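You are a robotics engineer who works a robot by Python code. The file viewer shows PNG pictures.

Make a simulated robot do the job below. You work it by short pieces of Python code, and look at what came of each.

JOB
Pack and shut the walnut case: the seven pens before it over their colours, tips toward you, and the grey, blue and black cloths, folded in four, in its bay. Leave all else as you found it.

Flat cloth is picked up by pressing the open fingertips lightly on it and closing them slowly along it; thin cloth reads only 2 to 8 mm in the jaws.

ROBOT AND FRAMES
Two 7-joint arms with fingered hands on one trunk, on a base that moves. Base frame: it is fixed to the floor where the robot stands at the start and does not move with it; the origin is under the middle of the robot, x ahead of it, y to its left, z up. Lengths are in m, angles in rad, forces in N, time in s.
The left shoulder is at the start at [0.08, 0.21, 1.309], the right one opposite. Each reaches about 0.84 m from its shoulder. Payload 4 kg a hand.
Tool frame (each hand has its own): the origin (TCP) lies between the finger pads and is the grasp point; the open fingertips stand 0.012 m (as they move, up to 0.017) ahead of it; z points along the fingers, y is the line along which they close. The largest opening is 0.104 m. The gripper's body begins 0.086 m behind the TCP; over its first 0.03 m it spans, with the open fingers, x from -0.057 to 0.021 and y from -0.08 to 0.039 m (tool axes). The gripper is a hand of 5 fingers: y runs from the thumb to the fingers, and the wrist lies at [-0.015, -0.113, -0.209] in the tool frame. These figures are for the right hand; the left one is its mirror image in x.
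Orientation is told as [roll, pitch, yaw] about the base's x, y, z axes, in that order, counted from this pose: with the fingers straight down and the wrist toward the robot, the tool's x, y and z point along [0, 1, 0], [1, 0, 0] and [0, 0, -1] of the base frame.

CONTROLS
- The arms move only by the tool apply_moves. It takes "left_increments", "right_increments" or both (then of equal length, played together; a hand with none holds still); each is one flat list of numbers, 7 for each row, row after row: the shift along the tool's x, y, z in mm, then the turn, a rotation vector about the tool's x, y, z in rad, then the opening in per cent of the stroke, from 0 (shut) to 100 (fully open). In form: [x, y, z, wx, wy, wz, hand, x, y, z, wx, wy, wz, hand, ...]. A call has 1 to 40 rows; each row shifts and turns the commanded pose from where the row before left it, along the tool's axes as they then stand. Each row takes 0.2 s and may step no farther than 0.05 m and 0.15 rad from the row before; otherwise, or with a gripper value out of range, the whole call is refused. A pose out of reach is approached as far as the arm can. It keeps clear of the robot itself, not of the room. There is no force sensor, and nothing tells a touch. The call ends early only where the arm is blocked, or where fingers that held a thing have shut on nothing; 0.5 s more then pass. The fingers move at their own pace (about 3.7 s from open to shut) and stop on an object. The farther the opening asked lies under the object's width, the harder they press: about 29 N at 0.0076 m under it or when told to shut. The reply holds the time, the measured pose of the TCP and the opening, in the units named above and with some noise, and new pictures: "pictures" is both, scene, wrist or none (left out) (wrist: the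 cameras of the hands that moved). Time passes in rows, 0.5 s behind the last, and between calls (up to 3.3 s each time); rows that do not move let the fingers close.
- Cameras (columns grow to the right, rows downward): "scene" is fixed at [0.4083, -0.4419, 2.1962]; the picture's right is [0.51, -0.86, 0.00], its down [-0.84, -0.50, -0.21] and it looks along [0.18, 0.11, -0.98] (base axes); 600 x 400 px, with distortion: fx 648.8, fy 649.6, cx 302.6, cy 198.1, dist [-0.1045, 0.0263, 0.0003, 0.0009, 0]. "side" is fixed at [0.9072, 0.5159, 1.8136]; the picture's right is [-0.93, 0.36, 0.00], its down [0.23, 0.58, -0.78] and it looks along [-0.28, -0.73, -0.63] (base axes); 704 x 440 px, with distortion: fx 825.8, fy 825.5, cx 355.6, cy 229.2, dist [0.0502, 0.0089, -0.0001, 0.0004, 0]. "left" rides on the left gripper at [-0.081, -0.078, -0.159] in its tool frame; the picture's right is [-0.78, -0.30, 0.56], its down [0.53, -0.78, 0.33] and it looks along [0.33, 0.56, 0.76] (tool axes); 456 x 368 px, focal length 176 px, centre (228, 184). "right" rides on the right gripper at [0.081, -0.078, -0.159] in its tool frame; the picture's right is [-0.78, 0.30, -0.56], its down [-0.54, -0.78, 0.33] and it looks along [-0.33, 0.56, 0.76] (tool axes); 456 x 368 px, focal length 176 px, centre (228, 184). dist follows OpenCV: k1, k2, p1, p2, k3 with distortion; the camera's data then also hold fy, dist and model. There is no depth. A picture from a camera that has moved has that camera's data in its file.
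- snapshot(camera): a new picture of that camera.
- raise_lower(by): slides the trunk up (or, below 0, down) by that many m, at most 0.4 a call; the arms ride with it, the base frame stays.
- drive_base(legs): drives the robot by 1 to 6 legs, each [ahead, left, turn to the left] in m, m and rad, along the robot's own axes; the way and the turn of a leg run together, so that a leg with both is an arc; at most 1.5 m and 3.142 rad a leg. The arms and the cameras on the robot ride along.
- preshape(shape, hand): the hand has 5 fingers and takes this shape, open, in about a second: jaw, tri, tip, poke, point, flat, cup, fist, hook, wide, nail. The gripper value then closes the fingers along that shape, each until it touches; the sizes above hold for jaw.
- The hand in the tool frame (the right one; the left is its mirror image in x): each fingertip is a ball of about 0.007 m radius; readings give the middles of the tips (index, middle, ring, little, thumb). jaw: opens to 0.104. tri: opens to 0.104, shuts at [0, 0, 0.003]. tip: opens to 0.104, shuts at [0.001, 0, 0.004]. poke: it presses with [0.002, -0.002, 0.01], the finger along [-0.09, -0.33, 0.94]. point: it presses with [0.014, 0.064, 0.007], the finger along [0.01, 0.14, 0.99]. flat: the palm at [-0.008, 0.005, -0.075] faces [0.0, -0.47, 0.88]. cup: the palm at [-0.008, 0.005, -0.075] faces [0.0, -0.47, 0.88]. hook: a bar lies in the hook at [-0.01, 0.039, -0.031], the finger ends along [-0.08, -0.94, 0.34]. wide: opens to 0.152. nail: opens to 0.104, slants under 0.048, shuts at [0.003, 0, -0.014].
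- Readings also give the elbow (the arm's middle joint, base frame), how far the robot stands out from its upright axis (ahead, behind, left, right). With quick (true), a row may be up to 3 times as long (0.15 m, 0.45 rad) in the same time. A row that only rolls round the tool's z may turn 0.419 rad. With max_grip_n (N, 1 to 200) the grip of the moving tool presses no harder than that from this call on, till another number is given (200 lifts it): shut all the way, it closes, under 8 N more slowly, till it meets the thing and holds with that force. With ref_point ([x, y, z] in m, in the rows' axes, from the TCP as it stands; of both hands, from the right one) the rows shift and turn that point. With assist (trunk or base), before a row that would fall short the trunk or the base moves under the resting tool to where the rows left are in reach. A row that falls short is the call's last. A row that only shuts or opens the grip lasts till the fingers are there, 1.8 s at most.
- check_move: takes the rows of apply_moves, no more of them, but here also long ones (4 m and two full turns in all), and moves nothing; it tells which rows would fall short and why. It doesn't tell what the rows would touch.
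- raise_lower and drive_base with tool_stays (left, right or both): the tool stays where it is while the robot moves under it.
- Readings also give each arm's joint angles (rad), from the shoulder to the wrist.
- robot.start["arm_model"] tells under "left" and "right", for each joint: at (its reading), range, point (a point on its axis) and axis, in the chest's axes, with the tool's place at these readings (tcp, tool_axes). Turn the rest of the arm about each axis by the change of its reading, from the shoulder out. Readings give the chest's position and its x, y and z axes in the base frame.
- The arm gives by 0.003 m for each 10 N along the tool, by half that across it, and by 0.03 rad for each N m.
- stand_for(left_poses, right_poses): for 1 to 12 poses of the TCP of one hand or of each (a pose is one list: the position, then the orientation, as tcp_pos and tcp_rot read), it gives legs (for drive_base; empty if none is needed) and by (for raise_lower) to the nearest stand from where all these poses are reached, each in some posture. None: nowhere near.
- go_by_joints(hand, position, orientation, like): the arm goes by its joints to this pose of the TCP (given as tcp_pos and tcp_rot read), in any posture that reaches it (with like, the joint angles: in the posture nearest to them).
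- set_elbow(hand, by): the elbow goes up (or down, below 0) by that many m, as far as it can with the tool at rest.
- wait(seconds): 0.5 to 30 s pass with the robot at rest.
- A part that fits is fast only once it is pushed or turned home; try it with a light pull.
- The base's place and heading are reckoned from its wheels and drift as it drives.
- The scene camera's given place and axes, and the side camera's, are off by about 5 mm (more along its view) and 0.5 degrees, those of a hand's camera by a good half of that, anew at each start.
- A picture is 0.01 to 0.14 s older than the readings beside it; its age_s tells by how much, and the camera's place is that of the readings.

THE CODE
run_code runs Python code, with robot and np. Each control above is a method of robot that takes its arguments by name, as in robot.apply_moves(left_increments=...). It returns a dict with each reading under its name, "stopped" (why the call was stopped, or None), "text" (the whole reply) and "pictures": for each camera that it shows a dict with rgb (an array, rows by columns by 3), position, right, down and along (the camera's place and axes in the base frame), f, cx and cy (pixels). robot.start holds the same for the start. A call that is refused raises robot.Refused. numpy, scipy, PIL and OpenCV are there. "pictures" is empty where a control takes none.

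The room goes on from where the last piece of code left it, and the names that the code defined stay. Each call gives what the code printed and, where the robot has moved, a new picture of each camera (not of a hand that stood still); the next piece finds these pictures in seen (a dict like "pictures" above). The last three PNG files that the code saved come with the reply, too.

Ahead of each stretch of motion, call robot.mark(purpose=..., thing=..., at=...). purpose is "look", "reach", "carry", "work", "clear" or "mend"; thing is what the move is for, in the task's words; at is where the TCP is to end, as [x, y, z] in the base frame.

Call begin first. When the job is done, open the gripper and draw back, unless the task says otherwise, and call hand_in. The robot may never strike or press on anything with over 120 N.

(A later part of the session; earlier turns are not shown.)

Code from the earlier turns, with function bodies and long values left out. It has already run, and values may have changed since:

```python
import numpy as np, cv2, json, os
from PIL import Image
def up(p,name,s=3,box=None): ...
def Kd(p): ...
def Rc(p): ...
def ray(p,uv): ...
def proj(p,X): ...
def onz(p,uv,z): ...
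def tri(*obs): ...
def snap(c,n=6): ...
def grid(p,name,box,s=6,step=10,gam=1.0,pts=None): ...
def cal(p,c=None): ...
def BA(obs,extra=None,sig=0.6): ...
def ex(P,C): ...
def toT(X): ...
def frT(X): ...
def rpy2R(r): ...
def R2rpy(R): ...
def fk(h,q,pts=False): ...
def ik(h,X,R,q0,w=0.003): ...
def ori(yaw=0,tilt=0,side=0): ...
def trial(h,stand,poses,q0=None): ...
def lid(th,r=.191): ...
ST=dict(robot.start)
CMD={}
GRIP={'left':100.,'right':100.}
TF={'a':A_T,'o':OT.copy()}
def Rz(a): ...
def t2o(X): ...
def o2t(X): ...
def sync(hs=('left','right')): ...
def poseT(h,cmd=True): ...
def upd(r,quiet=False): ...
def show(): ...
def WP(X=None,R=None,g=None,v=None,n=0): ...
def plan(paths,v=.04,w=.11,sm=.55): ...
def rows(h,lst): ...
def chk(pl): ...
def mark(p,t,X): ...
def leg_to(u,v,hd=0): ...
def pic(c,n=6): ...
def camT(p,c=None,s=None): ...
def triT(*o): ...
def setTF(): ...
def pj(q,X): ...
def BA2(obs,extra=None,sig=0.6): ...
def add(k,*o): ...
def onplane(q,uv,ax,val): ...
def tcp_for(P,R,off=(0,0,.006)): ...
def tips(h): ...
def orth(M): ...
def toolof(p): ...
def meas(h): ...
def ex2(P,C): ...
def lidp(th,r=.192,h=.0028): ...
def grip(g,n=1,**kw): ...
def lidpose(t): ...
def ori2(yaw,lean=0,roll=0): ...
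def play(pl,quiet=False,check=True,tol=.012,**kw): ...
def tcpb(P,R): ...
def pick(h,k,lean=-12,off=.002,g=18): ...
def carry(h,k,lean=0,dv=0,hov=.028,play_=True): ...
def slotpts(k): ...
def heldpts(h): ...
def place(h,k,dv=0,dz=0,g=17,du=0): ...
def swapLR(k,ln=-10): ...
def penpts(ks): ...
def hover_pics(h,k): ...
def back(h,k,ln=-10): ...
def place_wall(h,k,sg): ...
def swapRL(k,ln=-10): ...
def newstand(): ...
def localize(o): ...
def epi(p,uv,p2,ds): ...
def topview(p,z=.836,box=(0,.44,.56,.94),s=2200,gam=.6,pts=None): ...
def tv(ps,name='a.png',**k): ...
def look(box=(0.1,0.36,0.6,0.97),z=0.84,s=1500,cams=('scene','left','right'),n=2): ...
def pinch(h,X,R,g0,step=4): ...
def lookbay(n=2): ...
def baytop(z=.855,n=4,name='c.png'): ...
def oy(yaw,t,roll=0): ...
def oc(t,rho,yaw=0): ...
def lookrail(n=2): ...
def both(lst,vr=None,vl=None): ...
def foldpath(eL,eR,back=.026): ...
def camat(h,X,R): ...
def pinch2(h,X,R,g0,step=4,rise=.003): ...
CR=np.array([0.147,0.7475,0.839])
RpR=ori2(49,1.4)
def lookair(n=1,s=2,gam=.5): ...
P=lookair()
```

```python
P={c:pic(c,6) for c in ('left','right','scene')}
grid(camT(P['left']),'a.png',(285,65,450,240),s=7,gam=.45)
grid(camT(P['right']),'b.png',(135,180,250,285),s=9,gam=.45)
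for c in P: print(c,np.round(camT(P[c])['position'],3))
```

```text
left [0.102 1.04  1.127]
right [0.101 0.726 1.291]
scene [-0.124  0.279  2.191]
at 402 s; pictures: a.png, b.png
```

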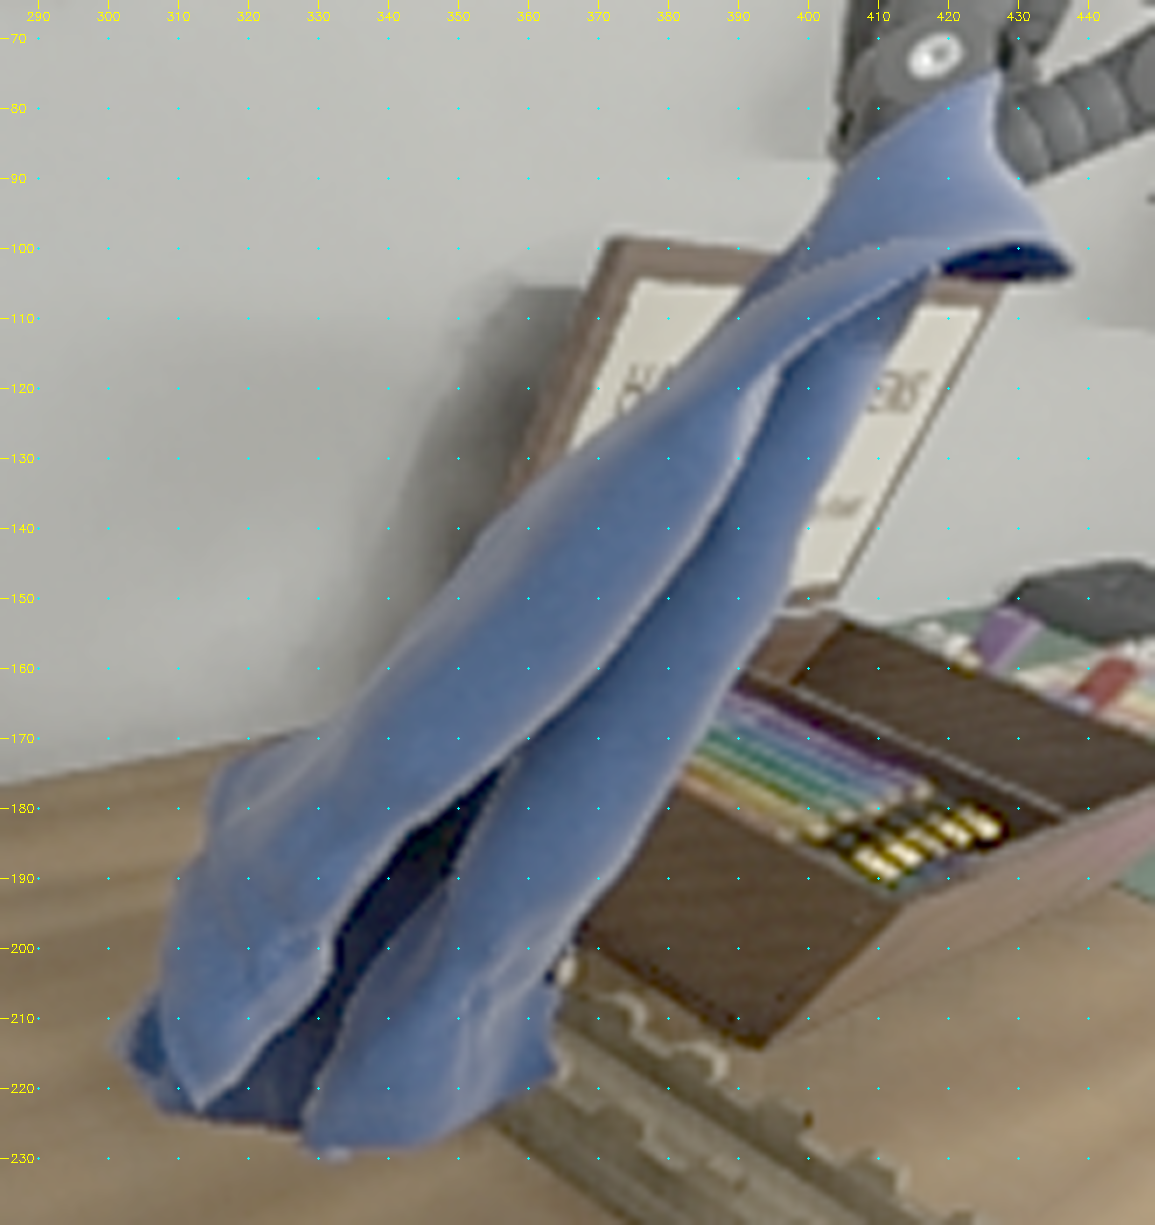

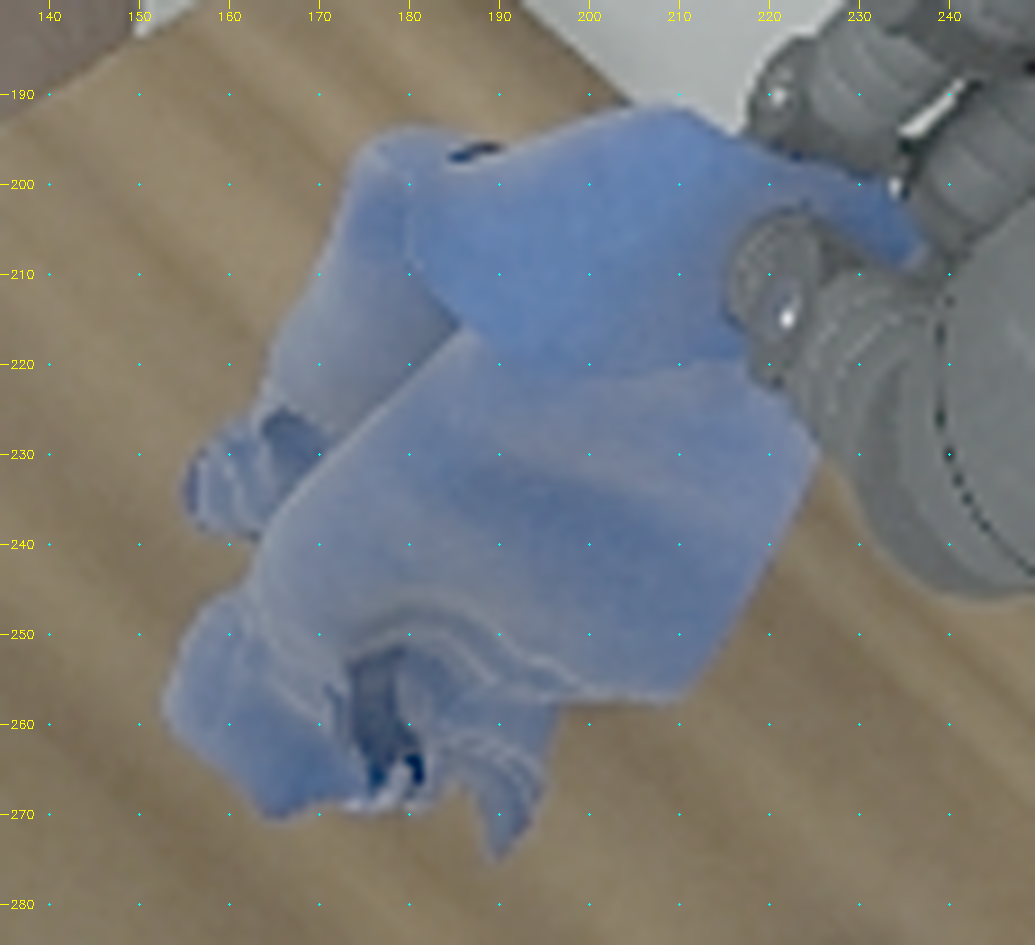

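```python
L,Rr,S=P['left'],P['right'],P['scene']
for uv in [(313,223),(332,198),(308,205),(316,175),(301,214),(333,230),(364,217),(357,172)]:
    print(uv); epi(L,uv,[Rr,S],[.32,.34,.36,.38,.40,.42])
```

```text
(313, 223)
[0.203 0.806 0.934] [[146.4, 229.9], [202.0, 47.0]]
[0.209 0.791 0.922] [[153.8, 235.0], [210.0, 51.4]]
[0.215 0.776 0.91 ] [[160.8, 239.7], [217.8, 55.6]]
[0.222 0.762 0.898] [[167.2, 244.1], [225.5, 59.9]]
[0.228 0.747 0.886] [[173.3, 248.2], [233.1, 64.0]]
[0.234 0.732 0.874] [[179.0, 252.0], [240.7, 68.1]]
(332, 198)
[0.21  0.78  0.975] [[162.2, 228.9], [210.9, 43.1]]
[0.217 0.764 0.966] [[170.7, 234.3], [219.7, 47.3]]
[0.224 0.748 0.956] [[178.7, 239.4], [228.3, 51.5]]
[0.23  0.731 0.947] [[186.2, 244.2], [236.9, 55.7]]
[0.237 0.715 0.937] [[193.2, 248.7], [245.3, 59.8]]
[0.244 0.699 0.928] [[199.9, 253.0], [253.7, 63.9]]
(308, 205)
[0.226 0.803 0.952] [[158.3, 219.3], [209.2, 36.1]]
[0.234 0.788 0.941] [[166.0, 224.1], [217.6, 39.9]]
[0.242 0.773 0.93 ] [[173.2, 228.5], [225.9, 43.6]]
[0.249 0.758 0.919] [[179.8, 232.6], [234.1, 47.3]]
[0.257 0.744 0.908] [[186.1, 236.4], [242.2, 50.9]]
[0.265 0.729 0.897] [[192.0, 240.1], [250.2, 54.5]]
(316, 175)
[0.247 0.787 0.995] [[176.8, 208.2], [219.1, 23.4]]
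[0.256 0.772 0.987] [[185.4, 212.9], [228.4, 26.6]]
[0.266 0.756 0.979] [[193.5, 217.3], [237.6, 29.8]]
[0.275 0.74  0.97 ] [[201.0, 221.4], [246.7, 32.9]]
[0.284 0.724 0.962] [[208.1, 225.3], [255.7, 36.0]]
[0.293 0.708 0.954] [[214.7, 228.9], [264.6, 39.1]]
(301, 214)
[0.223 0.813 0.937] [[152.4, 219.6], [205.5, 37.3]]
[0.231 0.799 0.925] [[159.7, 224.2], [213.6, 41.1]]
[0.238 0.785 0.913] [[166.5, 228.5], [221.6, 44.9]]
[0.246 0.771 0.901] [[172.9, 232.5], [229.5, 48.6]]
[0.254 0.757 0.889] [[178.8, 236.2], [237.3, 52.2]]
[0.261 0.743 0.877] [[184.4, 239.7], [245.0, 55.8]]
(333, 230)
[0.178 0.792 0.94 ] [[140.6, 243.4], [198.8, 58.0]]
[0.183 0.776 0.928] [[148.4, 249.2], [206.6, 63.0]]
[0.188 0.761 0.917] [[155.7, 254.6], [214.4, 67.9]]
[0.193 0.745 0.905] [[162.6, 259.7], [222.0, 72.8]]
[0.197 0.73  0.893] [[169.0, 264.4], [229.6, 77.6]]
[0.202 0.714 0.882] [[175.1, 268.9], [237.0, 82.3]]
(364, 217)
[0.165 0.766 0.974] [[146.1, 254.5], [201.5, 63.2]]
[0.169 0.749 0.965] [[155.1, 261.3], [209.8, 68.6]]
[0.173 0.732 0.955] [[163.6, 267.8], [217.9, 74.0]]
[0.177 0.715 0.945] [[171.6, 273.9], [226.0, 79.3]]
[0.181 0.698 0.936] [[179.2, 279.7], [234.1, 84.6]]
[0.185 0.681 0.926] [[186.3, 285.1], [242.0, 89.8]]
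(357, 172)
[0.21  0.758 1.021] [[176.4, 228.2], [216.3, 39.4]]
[0.217 0.741 1.014] [[186.5, 234.3], [225.6, 43.7]]
[0.223 0.723 1.008] [[196.0, 240.1], [235.0, 47.9]]
[0.23  0.705 1.001] [[205.0, 245.6], [244.2, 52.0]]
[0.237 0.688 0.994] [[213.5, 250.8], [253.5, 56.2]]
[0.244 0.67  0.988] [[221.6, 255.7], [262.6, 60.3]]
at 402 s; pictures: none, as the robot has not moved
```

```python
RgL=oc(120,-8,-50)
pl=plan({'right':[WP([0.22,0.725,1.22],oc(18,12,20),g=0,v=.018),WP([0.23,0.73,1.31],oc(28,12,20),v=.018)],
         'left':[WP([0.19,0.93,1.06],oc(65,-30,-28),g=60),WP([0.175,0.875,1.105],RgL)]},w=.11)
chk(pl)
for h in pl: trial(h,np.array([-0.2385,0.6295,1.3084]),[(X,R) for X,R,g in pl[h][::4]+pl[h][-1:]]+([(np.array([0.235,0.795,1.11]),RgL)] if h=='left' else []),np.array(ST[h+'_joint angles']))
```

```text
19 rows: every row is in reach
left fingertips at the last pose, as now bent (base frame): [[0.784, 0.109, 1.136], [0.799, 0.115, 1.137], [0.813, 0.124, 1.137], [0.822, 0.142, 1.133], [0.808, 0.081, 1.073]]
right fingertips at the last pose, as now bent (base frame): [[0.839, -0.04, 1.313], [0.836, -0.06, 1.309], [0.84, -0.077, 1.306], [0.839, -0.096, 1.315], [0.83, -0.048, 1.314]]
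right [0.21  0.72  1.133] err 0.0000 [-0.55  0.66 -0.12  1.87  0.   -1.72  0.39] elbow [-0.02  0.51  1.06] wrist [0.1  0.62 1.32]
right [0.215 0.722 1.174] err 0.0000 [-0.56  0.74 -0.13  1.9  -0.01 -1.75  0.38] elbow [0.   0.52 1.07] wrist [0.09 0.61 1.34]
right [0.22  0.725 1.216] err 0.0000 [-0.56  0.83 -0.13  1.91 -0.02 -1.77  0.38] elbow [0.02 0.53 1.09] wrist [0.08 0.61 1.37]
right [0.224 0.727 1.257] err 0.0000 [-0.56  0.92 -0.14  1.91 -0.04 -1.78  0.36] elbow [0.03 0.54 1.11] wrist [0.07 0.61 1.4 ]
right [0.229 0.729 1.298] err 0.0000 [-0.57  1.01 -0.14  1.89 -0.05 -1.78  0.35] elbow [0.05 0.55 1.13] wrist [0.07 0.61 1.43]
right [0.23 0.73 1.31] err 0.0000 [-0.57  1.04 -0.13  1.88 -0.05 -1.78  0.34] elbow [0.05 0.55 1.14] wrist [0.07 0.61 1.43]
left [0.209 0.959 0.992] err 0.0000 [ 0.55  0.4   0.49  1.32  1.07 -1.84 -0.66] elbow [-0.07  0.89  1.03] wrist [0.08 1.14 1.08]
left [0.2   0.945 1.024] err 0.0000 [ 0.57  0.33  0.49  1.34  1.39 -1.85 -0.94] elbow [-0.09  0.88  1.02] wrist [0.06 1.14 1.06]
left [0.191 0.931 1.057] err 0.0000 [ 0.57  0.31  0.47  1.28  1.67 -1.91 -1.25] elbow [-0.09  0.87  1.02] wrist [0.06 1.13 1.03]
left [0.184 0.907 1.079] err 0.0000 [ 0.46  0.23  0.46  1.14  2.07 -1.91 -1.48] elbow [-0.11  0.86  1.01] wrist [0.08 1.09 0.97]
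left [0.177 0.882 1.099] err 0.0001 [ 0.26  0.23  0.45  0.96  2.46 -1.99 -1.73] elbow [-0.11  0.84  1.01] wrist [0.12 1.02 0.91]
left [0.175 0.875 1.105] err 0.0007 [ 0.51  0.23 -0.03  0.91  2.69 -1.99 -1.87] elbow [-0.12  0.86  1.01] wrist [0.13 1.   0.9 ]
left [0.235 0.795 1.11 ] err 0.0001 [ 0.22  0.33 -0.02  0.8   2.72 -1.89 -2.11] elbow [-0.08  0.86  1.02] wrist [0.19 0.92 0.91]
at 402 s; pictures: scene, side
```

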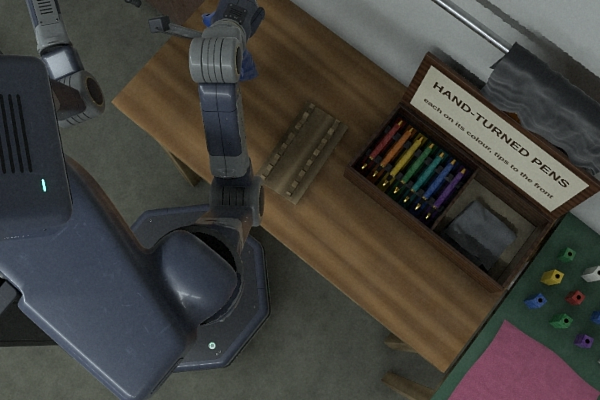

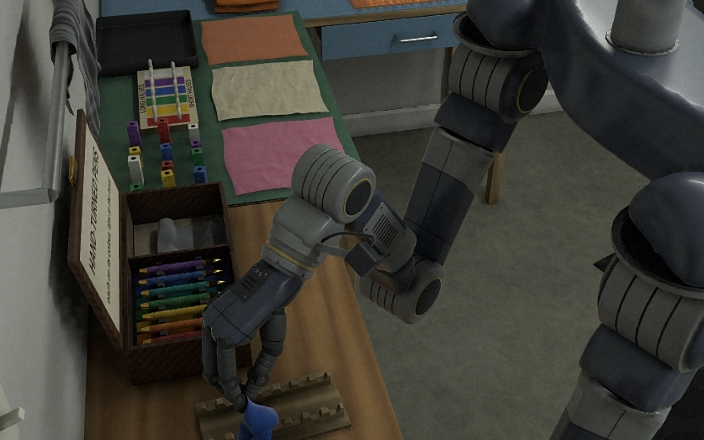

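```python
RgL=oc(113,-8,-45)
mark('mend','blue cloth',[0.235,0.795,1.125])
play(plan({'right':[WP([0.22,0.725,1.23],oc(18,12,20),g=0,v=.018),WP([0.23,0.73,1.33],oc(28,12,20),v=.018)],
         'left':[WP([0.19,0.925,1.07],oc(62,-30,-25),g=60),WP([0.172,0.862,1.122],RgL)]},w=.11))
print(tips('right').round(4)); print(tips('left').round(4))
P=lookair()
```

```text
left T [0.172  0.8633 1.1215] dcmd mm [ 0.   1.3 -0.5] rot err 0.003 gap 0.0624 q [ 0.    0.13  0.6   1.16  2.51 -1.85 -1.81] elb [-0.14  0.83  1.01]
right T [0.2306 0.7302 1.3302] dcmd mm [0.6 0.2 0.2] rot err 0.005 gap 0.0029 q [-0.56  1.11 -0.14  1.87 -0.04 -1.84  0.35] elb [0.06 0.56 1.16]
t 406.0 chest [-0.2383  0.6293  1.3084]
[[0.2403 0.7443 1.3341]
 [0.2401 0.7236 1.3296]
 [0.2465 0.708  1.3266]
 [0.2492 0.6898 1.3367]
 [0.2322 0.7341 1.335 ]]
[[0.1585 0.8666 1.1578]
 [0.172  0.8779 1.1587]
 [0.1835 0.8898 1.1577]
 [0.1887 0.9098 1.1569]
 [0.1836 0.8501 1.0869]]
at 407 s; pictures: scene, right, left, side, a.png, b.png
```

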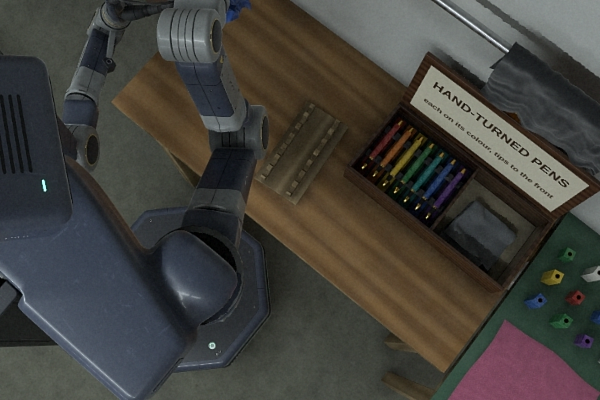

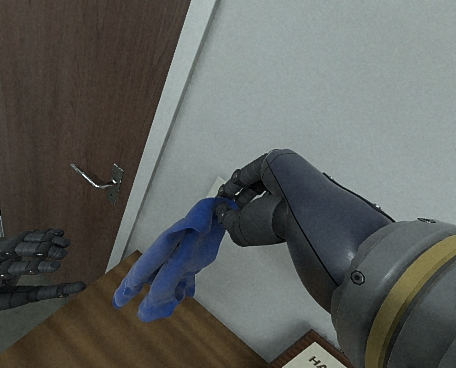

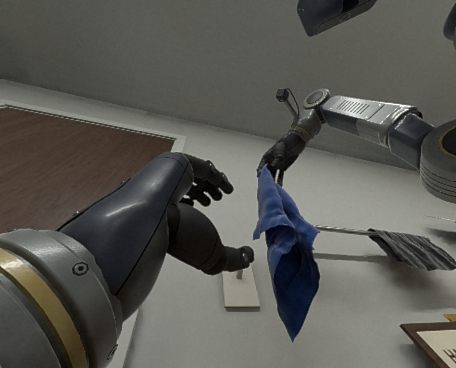

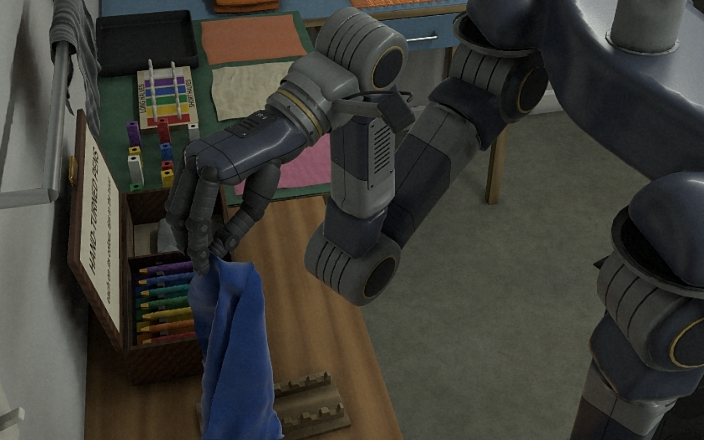

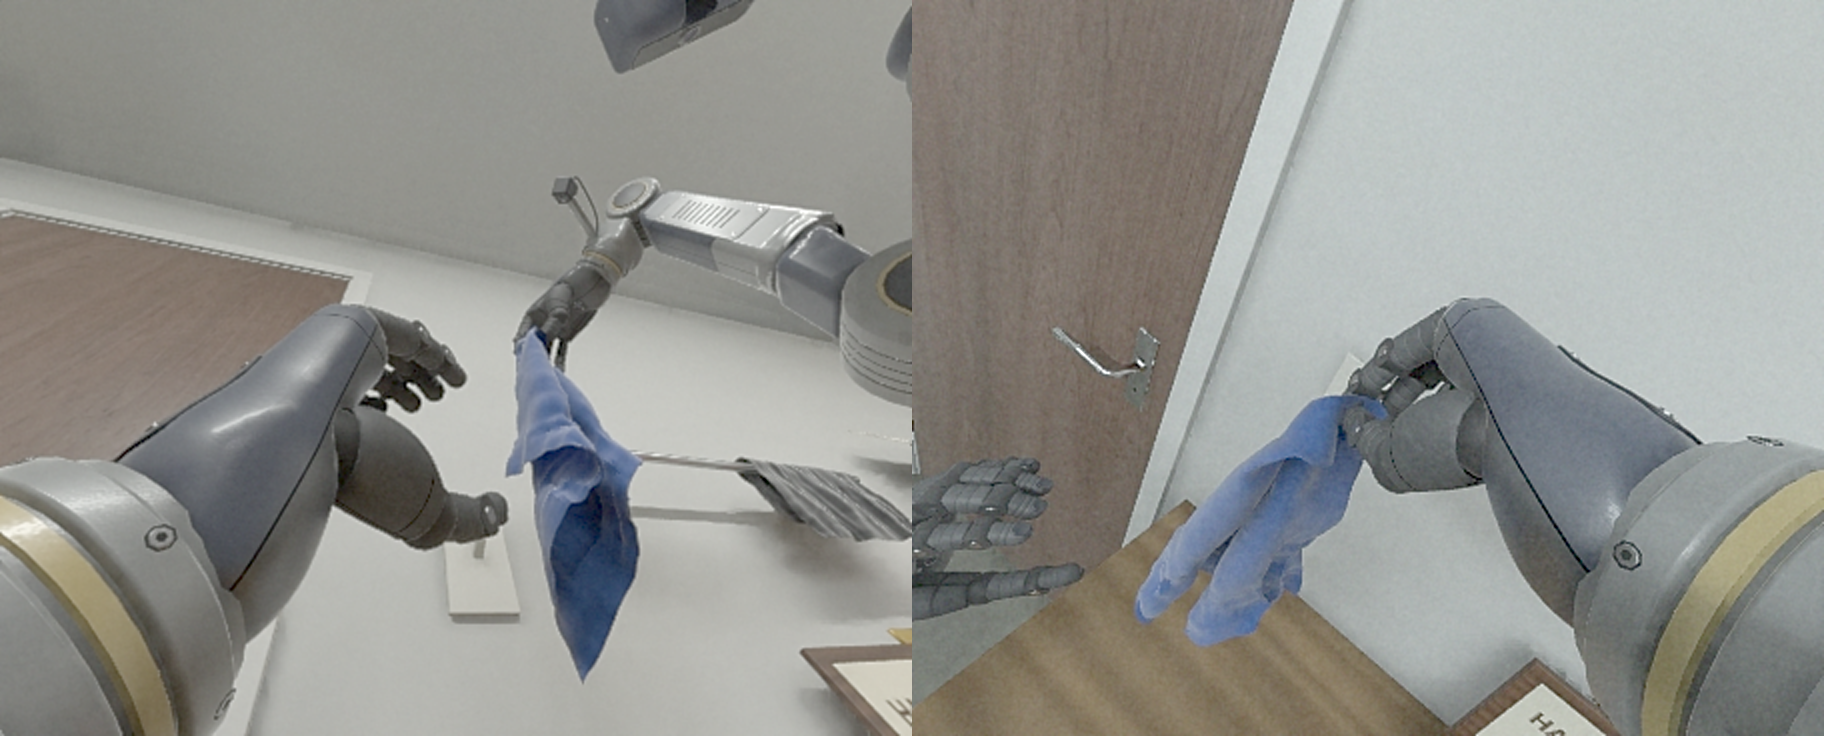

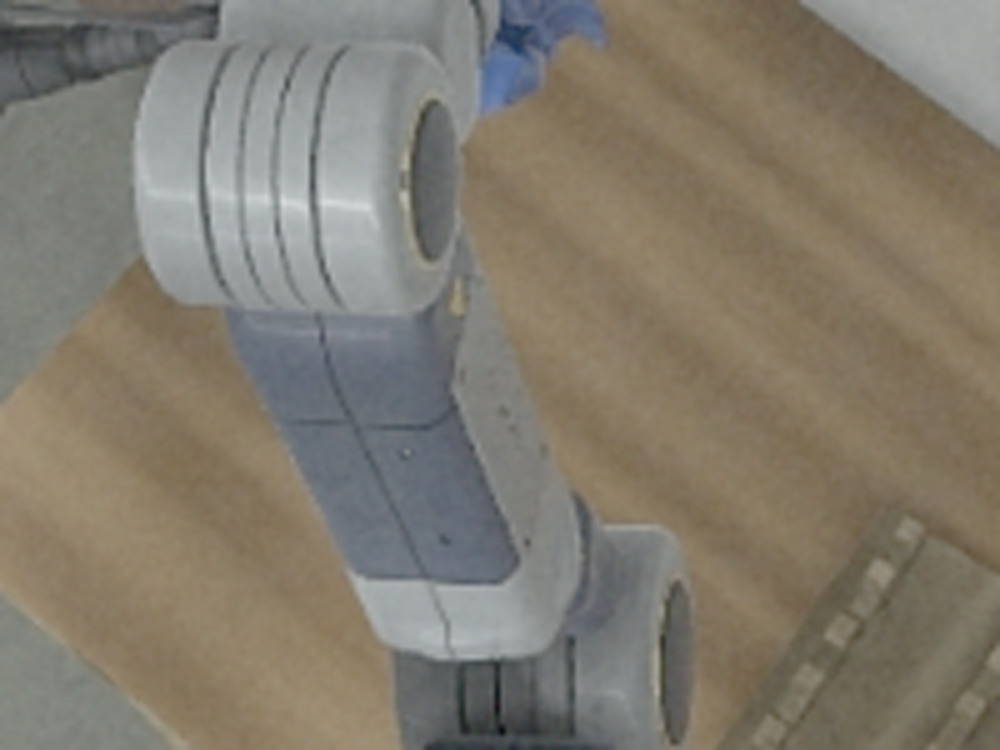

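```python
P={c:pic(c,4) for c in ('left','right','side')}
grid(camT(P['left']),'a.png',(235,155,335,290),s=9,gam=.45)
grid(camT(P['right']),'b.png',(95,190,235,330),s=8,gam=.45)
for c in P: print(c,np.round(camT(P[c])['position'],3))
print(triT((P['left'],(253,238)),(P['right'],(115,311))))
```

```text
left [0.044 0.911 0.987]
right [0.074 0.719 1.447]
side [0.234 1.303 1.811]
(array([0.193 , 0.8032, 1.1136]), [array([24.5,  2.1]), array([ -6.5, -18.8])])
at 407 s; pictures: a.png, b.png
```

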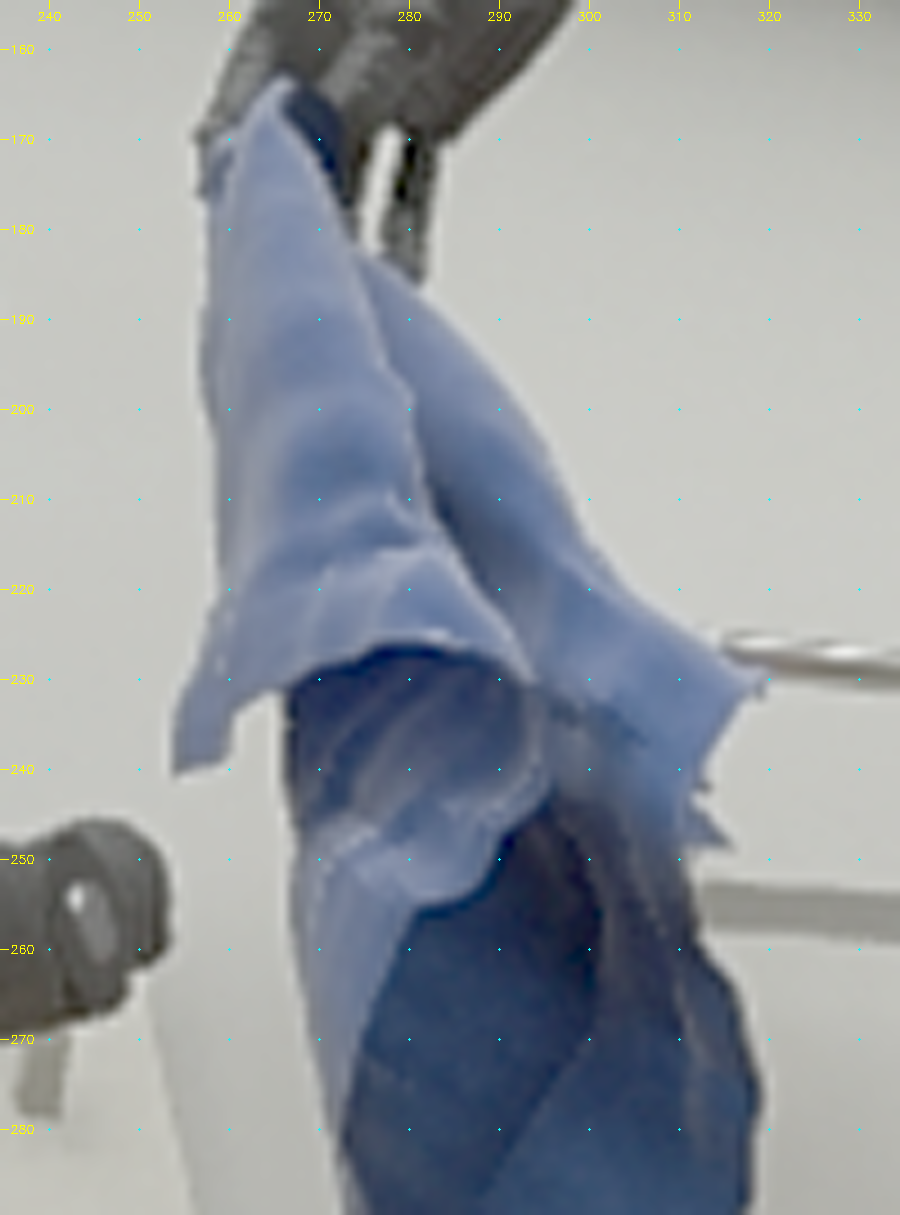

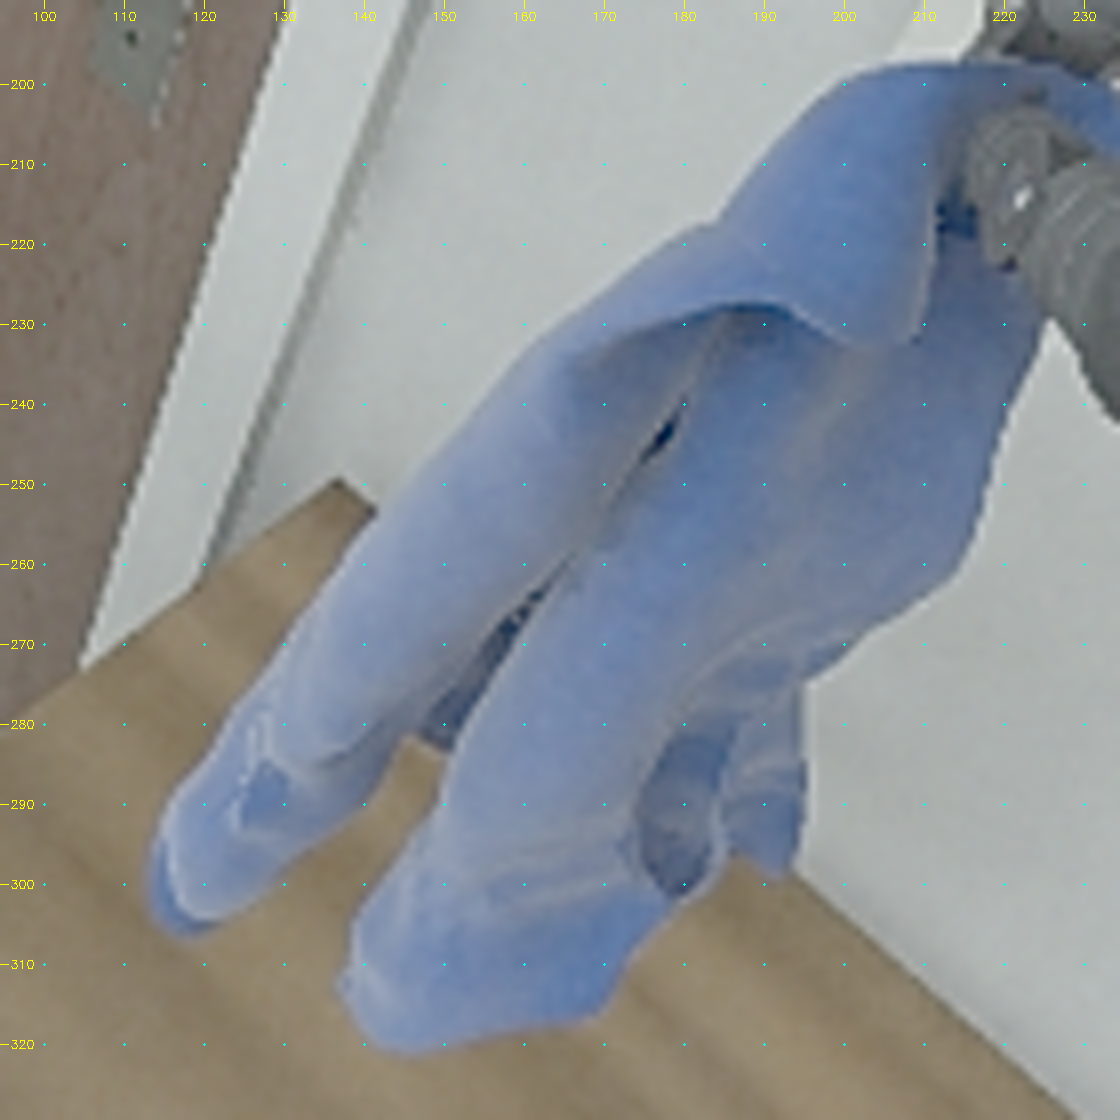

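```python
L,Rr,D=P['left'],P['right'],P['side']
for uv in [(254,240),(266,231),(280,226),(293,231),(285,254),(319,230),(315,248),(291,341)]:
    print(uv); epi(L,uv,[Rr,D],[.21,.23,.25,.27,.29,.31])
grid(camT(D),'a.png',(170,240,310,440),s=5,gam=.45)
```

```text
(254, 240)
[0.194 0.833 1.112] [[95.6, 279.5], [286.5, 489.9]]
[0.208 0.825 1.124] [[109.1, 272.0], [270.0, 478.9]]
[0.222 0.818 1.136] [[122.1, 264.8], [253.3, 467.8]]
[0.236 0.81  1.148] [[134.6, 257.9], [236.5, 456.6]]
[0.251 0.803 1.159] [[146.5, 251.3], [219.4, 445.3]]
[0.265 0.795 1.171] [[158.0, 245.0], [202.2, 433.9]]
(266, 231)
[0.183 0.821 1.116] [[93.8, 289.1], [295.6, 474.4]]
[0.196 0.812 1.129] [[107.9, 281.9], [280.2, 462.0]]
[0.209 0.803 1.141] [[121.6, 275.0], [264.6, 449.5]]
[0.222 0.795 1.153] [[134.8, 268.3], [249.0, 436.9]]
[0.235 0.786 1.166] [[147.6, 261.8], [233.1, 424.2]]
[0.248 0.778 1.178] [[159.9, 255.6], [217.2, 411.5]]
(280, 226)
[0.173 0.807 1.117] [[93.0, 301.1], [303.1, 461.1]]
[0.185 0.798 1.129] [[107.7, 294.5], [288.6, 447.6]]
[0.197 0.788 1.141] [[122.1, 288.2], [274.1, 434.1]]
[0.21  0.778 1.153] [[136.0, 282.0], [259.5, 420.5]]
[0.222 0.768 1.166] [[149.5, 276.0], [244.9, 406.8]]
[0.234 0.758 1.178] [[162.6, 270.1], [230.1, 393.0]]
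(293, 231)
[0.171 0.796 1.109] [[96.2, 310.6], [303.5, 455.9]]
[0.183 0.785 1.12 ] [[111.2, 304.8], [289.4, 442.2]]
[0.195 0.774 1.132] [[125.8, 299.1], [275.3, 428.4]]
[0.207 0.763 1.143] [[140.0, 293.7], [261.1, 414.6]]
[0.219 0.752 1.155] [[153.7, 288.3], [246.9, 400.8]]
[0.231 0.741 1.166] [[167.1, 283.2], [232.6, 387.0]]
(285, 254)
[0.19  0.803 1.093] [[104.2, 300.1], [286.7, 475.1]]
[0.204 0.793 1.103] [[118.4, 294.1], [270.9, 463.2]]
[0.218 0.783 1.113] [[131.9, 288.3], [255.2, 451.3]]
[0.231 0.772 1.123] [[144.8, 282.8], [239.4, 439.4]]
[0.245 0.762 1.133] [[157.2, 277.6], [223.5, 427.4]]
[0.259 0.752 1.144] [[169.2, 272.5], [207.6, 415.5]]
(319, 230)
[0.157 0.776 1.1  ] [[95.5, 332.5], [313.0, 442.3]]
[0.168 0.763 1.111] [[111.2, 328.2], [300.2, 427.6]]
[0.179 0.75  1.122] [[126.5, 324.0], [287.4, 413.1]]
[0.19  0.737 1.133] [[141.5, 319.9], [274.7, 398.6]]
[0.2   0.724 1.144] [[156.2, 315.9], [262.0, 384.1]]
[0.211 0.711 1.154] [[170.6, 312.0], [249.3, 369.7]]
(315, 248)
[0.172 0.779 1.089] [[102.9, 323.6], [300.5, 454.5]]
[0.184 0.766 1.099] [[118.0, 318.9], [286.5, 441.0]]
[0.196 0.754 1.108] [[132.5, 314.4], [272.6, 427.6]]
[0.208 0.741 1.118] [[146.6, 310.1], [258.7, 414.3]]
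[0.22  0.729 1.128] [[160.2, 305.9], [244.9, 401.0]]
[0.232 0.716 1.137] [[173.3, 301.8], [231.1, 387.8]]
(291, 341)
[0.222 0.809 1.031] [[114.0, 297.9], [259.7, 521.6]]
[0.239 0.799 1.035] [[126.1, 292.9], [242.0, 514.4]]
[0.256 0.789 1.039] [[137.4, 288.2], [224.3, 507.2]]
[0.273 0.779 1.043] [[148.0, 283.8], [206.8, 500.2]]
[0.29  0.77  1.047] [[157.9, 279.7], [189.3, 493.1]]
[0.307 0.76  1.051] [[167.3, 275.8], [171.9, 486.1]]
at 407 s; pictures: a.png
```

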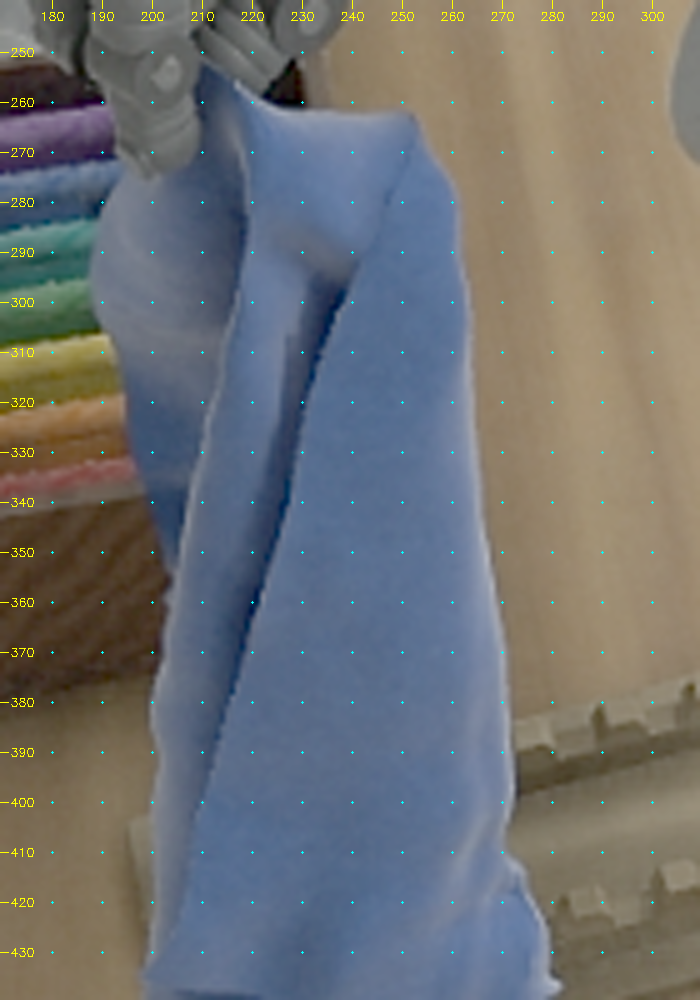

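```python
print(triT((L,(254,240.3)),(D,(198.3,437))))
play(plan({'right':[WP([0.235,0.725,1.32],oc(26,10,65),g=0,v=.01)]},w=.07))
print(tips('right').round(4))
P={c:pic(c,1) for c in ('left','right','side')}; L,Rr,D=P['left'],P['right'],P['side']
grid(camT(L),'a.png',(200,150,340,300),s=7,gam=.45)
grid(camT(Rr),'b.png',(75,180,255,330),s=6,gam=.45)
grid(camT(D),'c.png',(160,240,320,440),s=5,gam=.45)
```

```text
(array([0.2675, 0.7958, 1.1709]), [array([-0.8,  0.9]), array([ 1.2, -1.8])])
left T [0.172  0.8632 1.1214] dcmd mm [-0.   1.2 -0.6] rot err 0.003 gap 0.0624 q [ 0.    0.13  0.6   1.16  2.51 -1.85 -1.81] elb [-0.14  0.83  1.01]
right T [0.2358 0.725  1.3198] dcmd mm [ 0.8 -0.  -0.2] rot err 0.003 gap 0.0026 q [-0.39  1.17  0.15  1.56  0.75 -1.86 -0.26] elb [0.09 0.53 1.17]
t 410.1 chest [-0.2382  0.6291  1.3084]
[[0.2321 0.7416 1.3223]
 [0.2473 0.7268 1.3193]
 [0.2628 0.72   1.3167]
 [0.2773 0.7092 1.3275]
 [0.2347 0.7295 1.3241]]
at 411 s; pictures: scene, right, side, a.png, b.png, c.png
```

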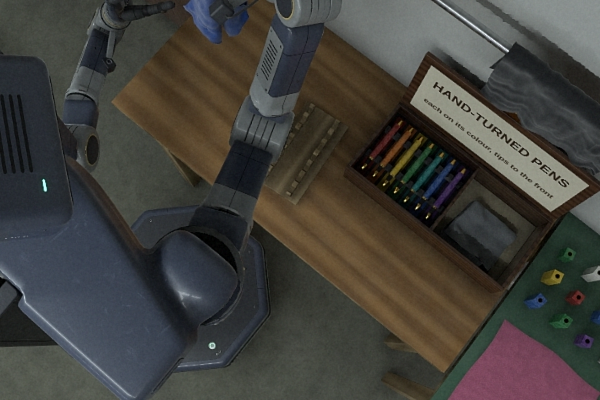

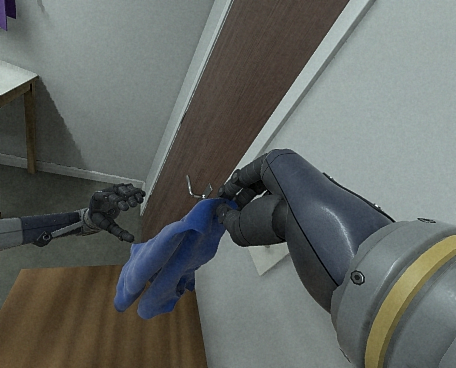

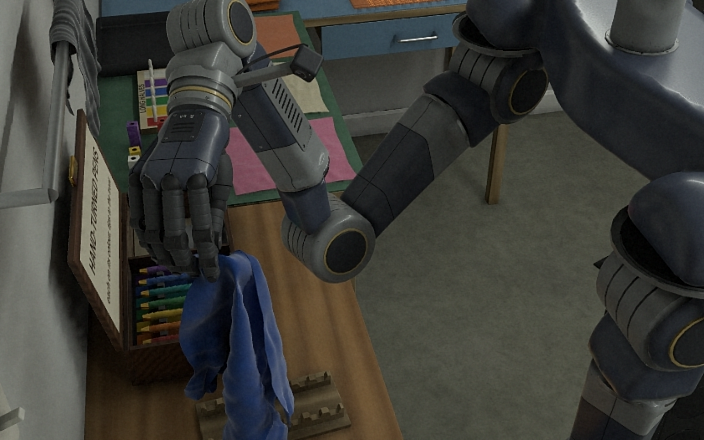

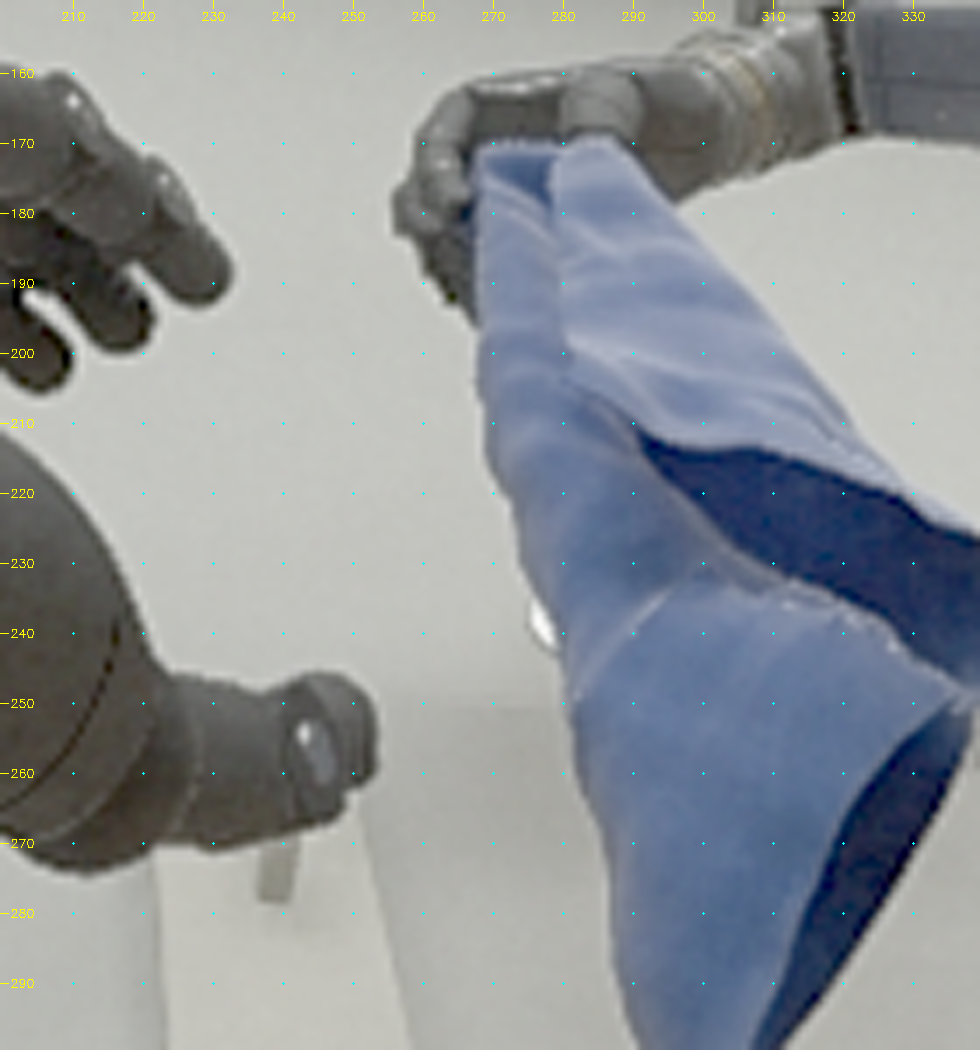

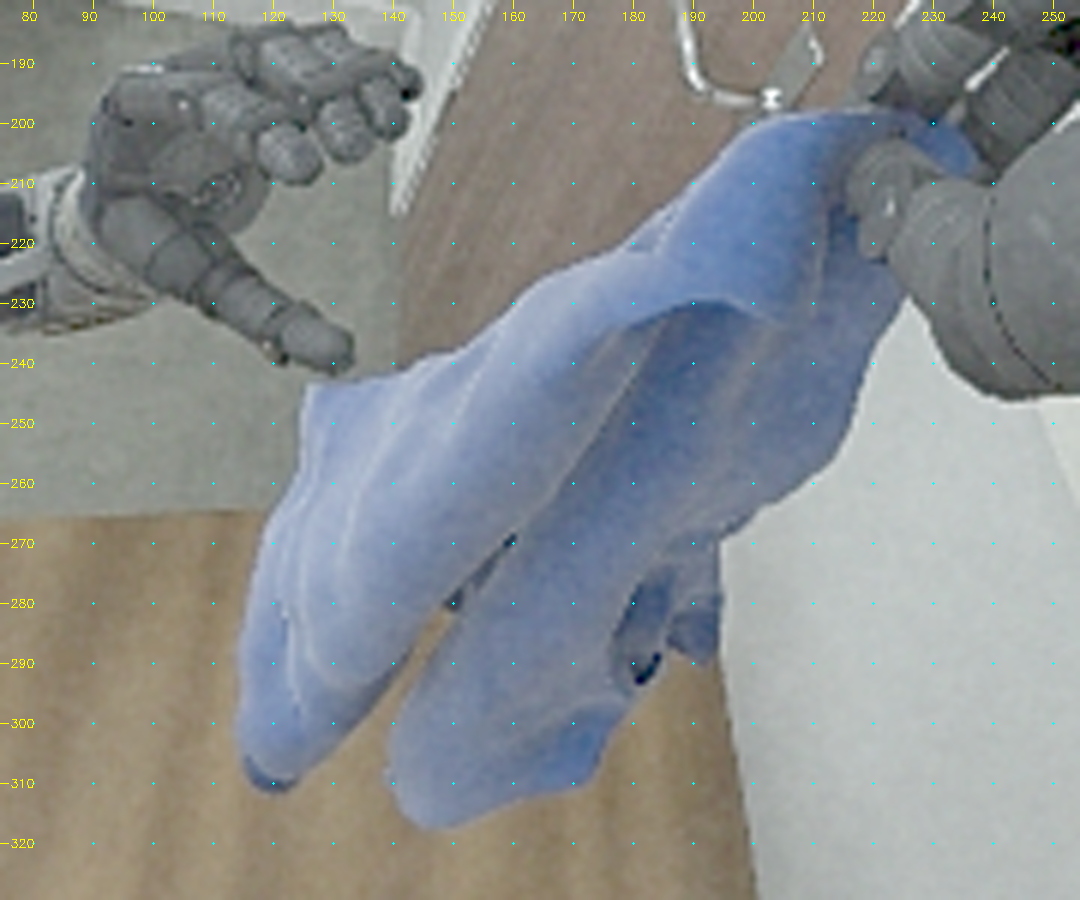

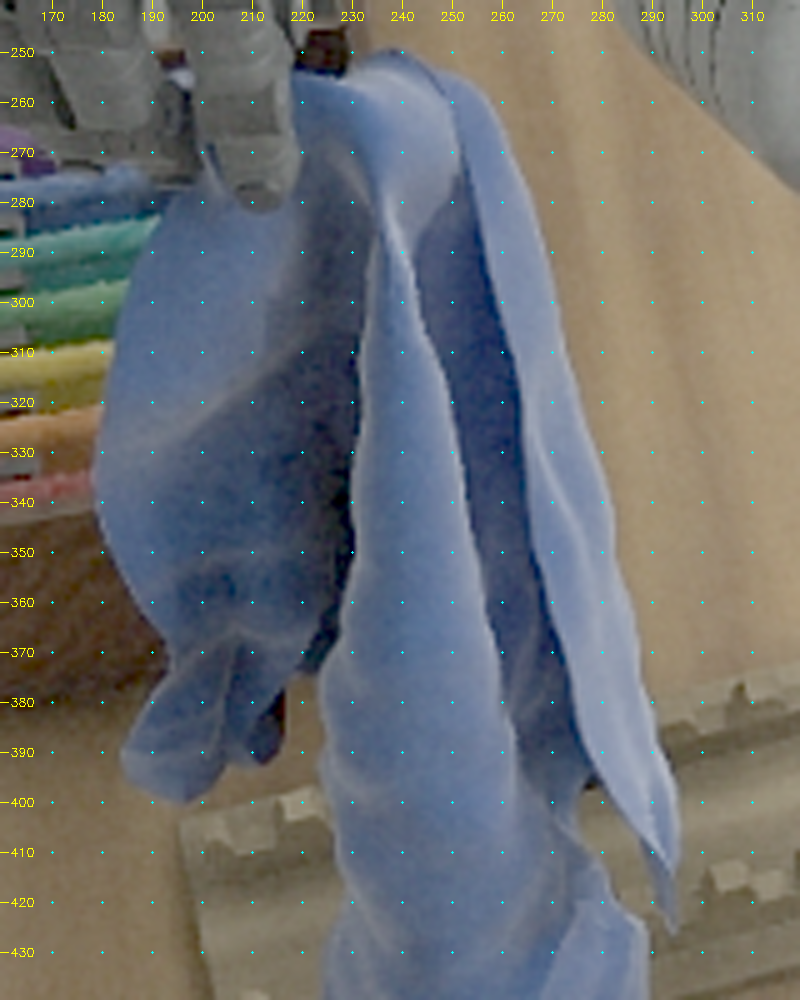

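```python
P2={c:pic(c,2) for c in ('left','right','side')}
for c in P2: print(c,np.abs(P2[c]['rgb'].astype(float)-P[c]['rgb']).mean())
P=P2; L,Rr,D=P['left'],P['right'],P['side']
X=triT((Rr,(126,243.3)),(D,(294.5,426))); print(X, pj(camT(L),X[0]))
grid(camT(L),'a.png',(250,160,390,290),s=7,gam=.45,pts=np.array([X[0]]))
grid(camT(Rr),'b.png',(95,200,215,320),s=7,gam=.45,pts=np.array([X[0]]))
grid(camT(D),'c.png',(220,300,320,440),s=6,gam=.45,pts=np.array([X[0]]))
```

```text
left 1.8788754608441394
right 10.705459016653954
side 1.6871395058539944
(array([0.1728, 0.7923, 1.1528]), [array([3. , 0.4]), array([ 4.5, -0.2])]) [280.7692 205.9667]
at 412 s; pictures: a.png, b.png, c.png
```

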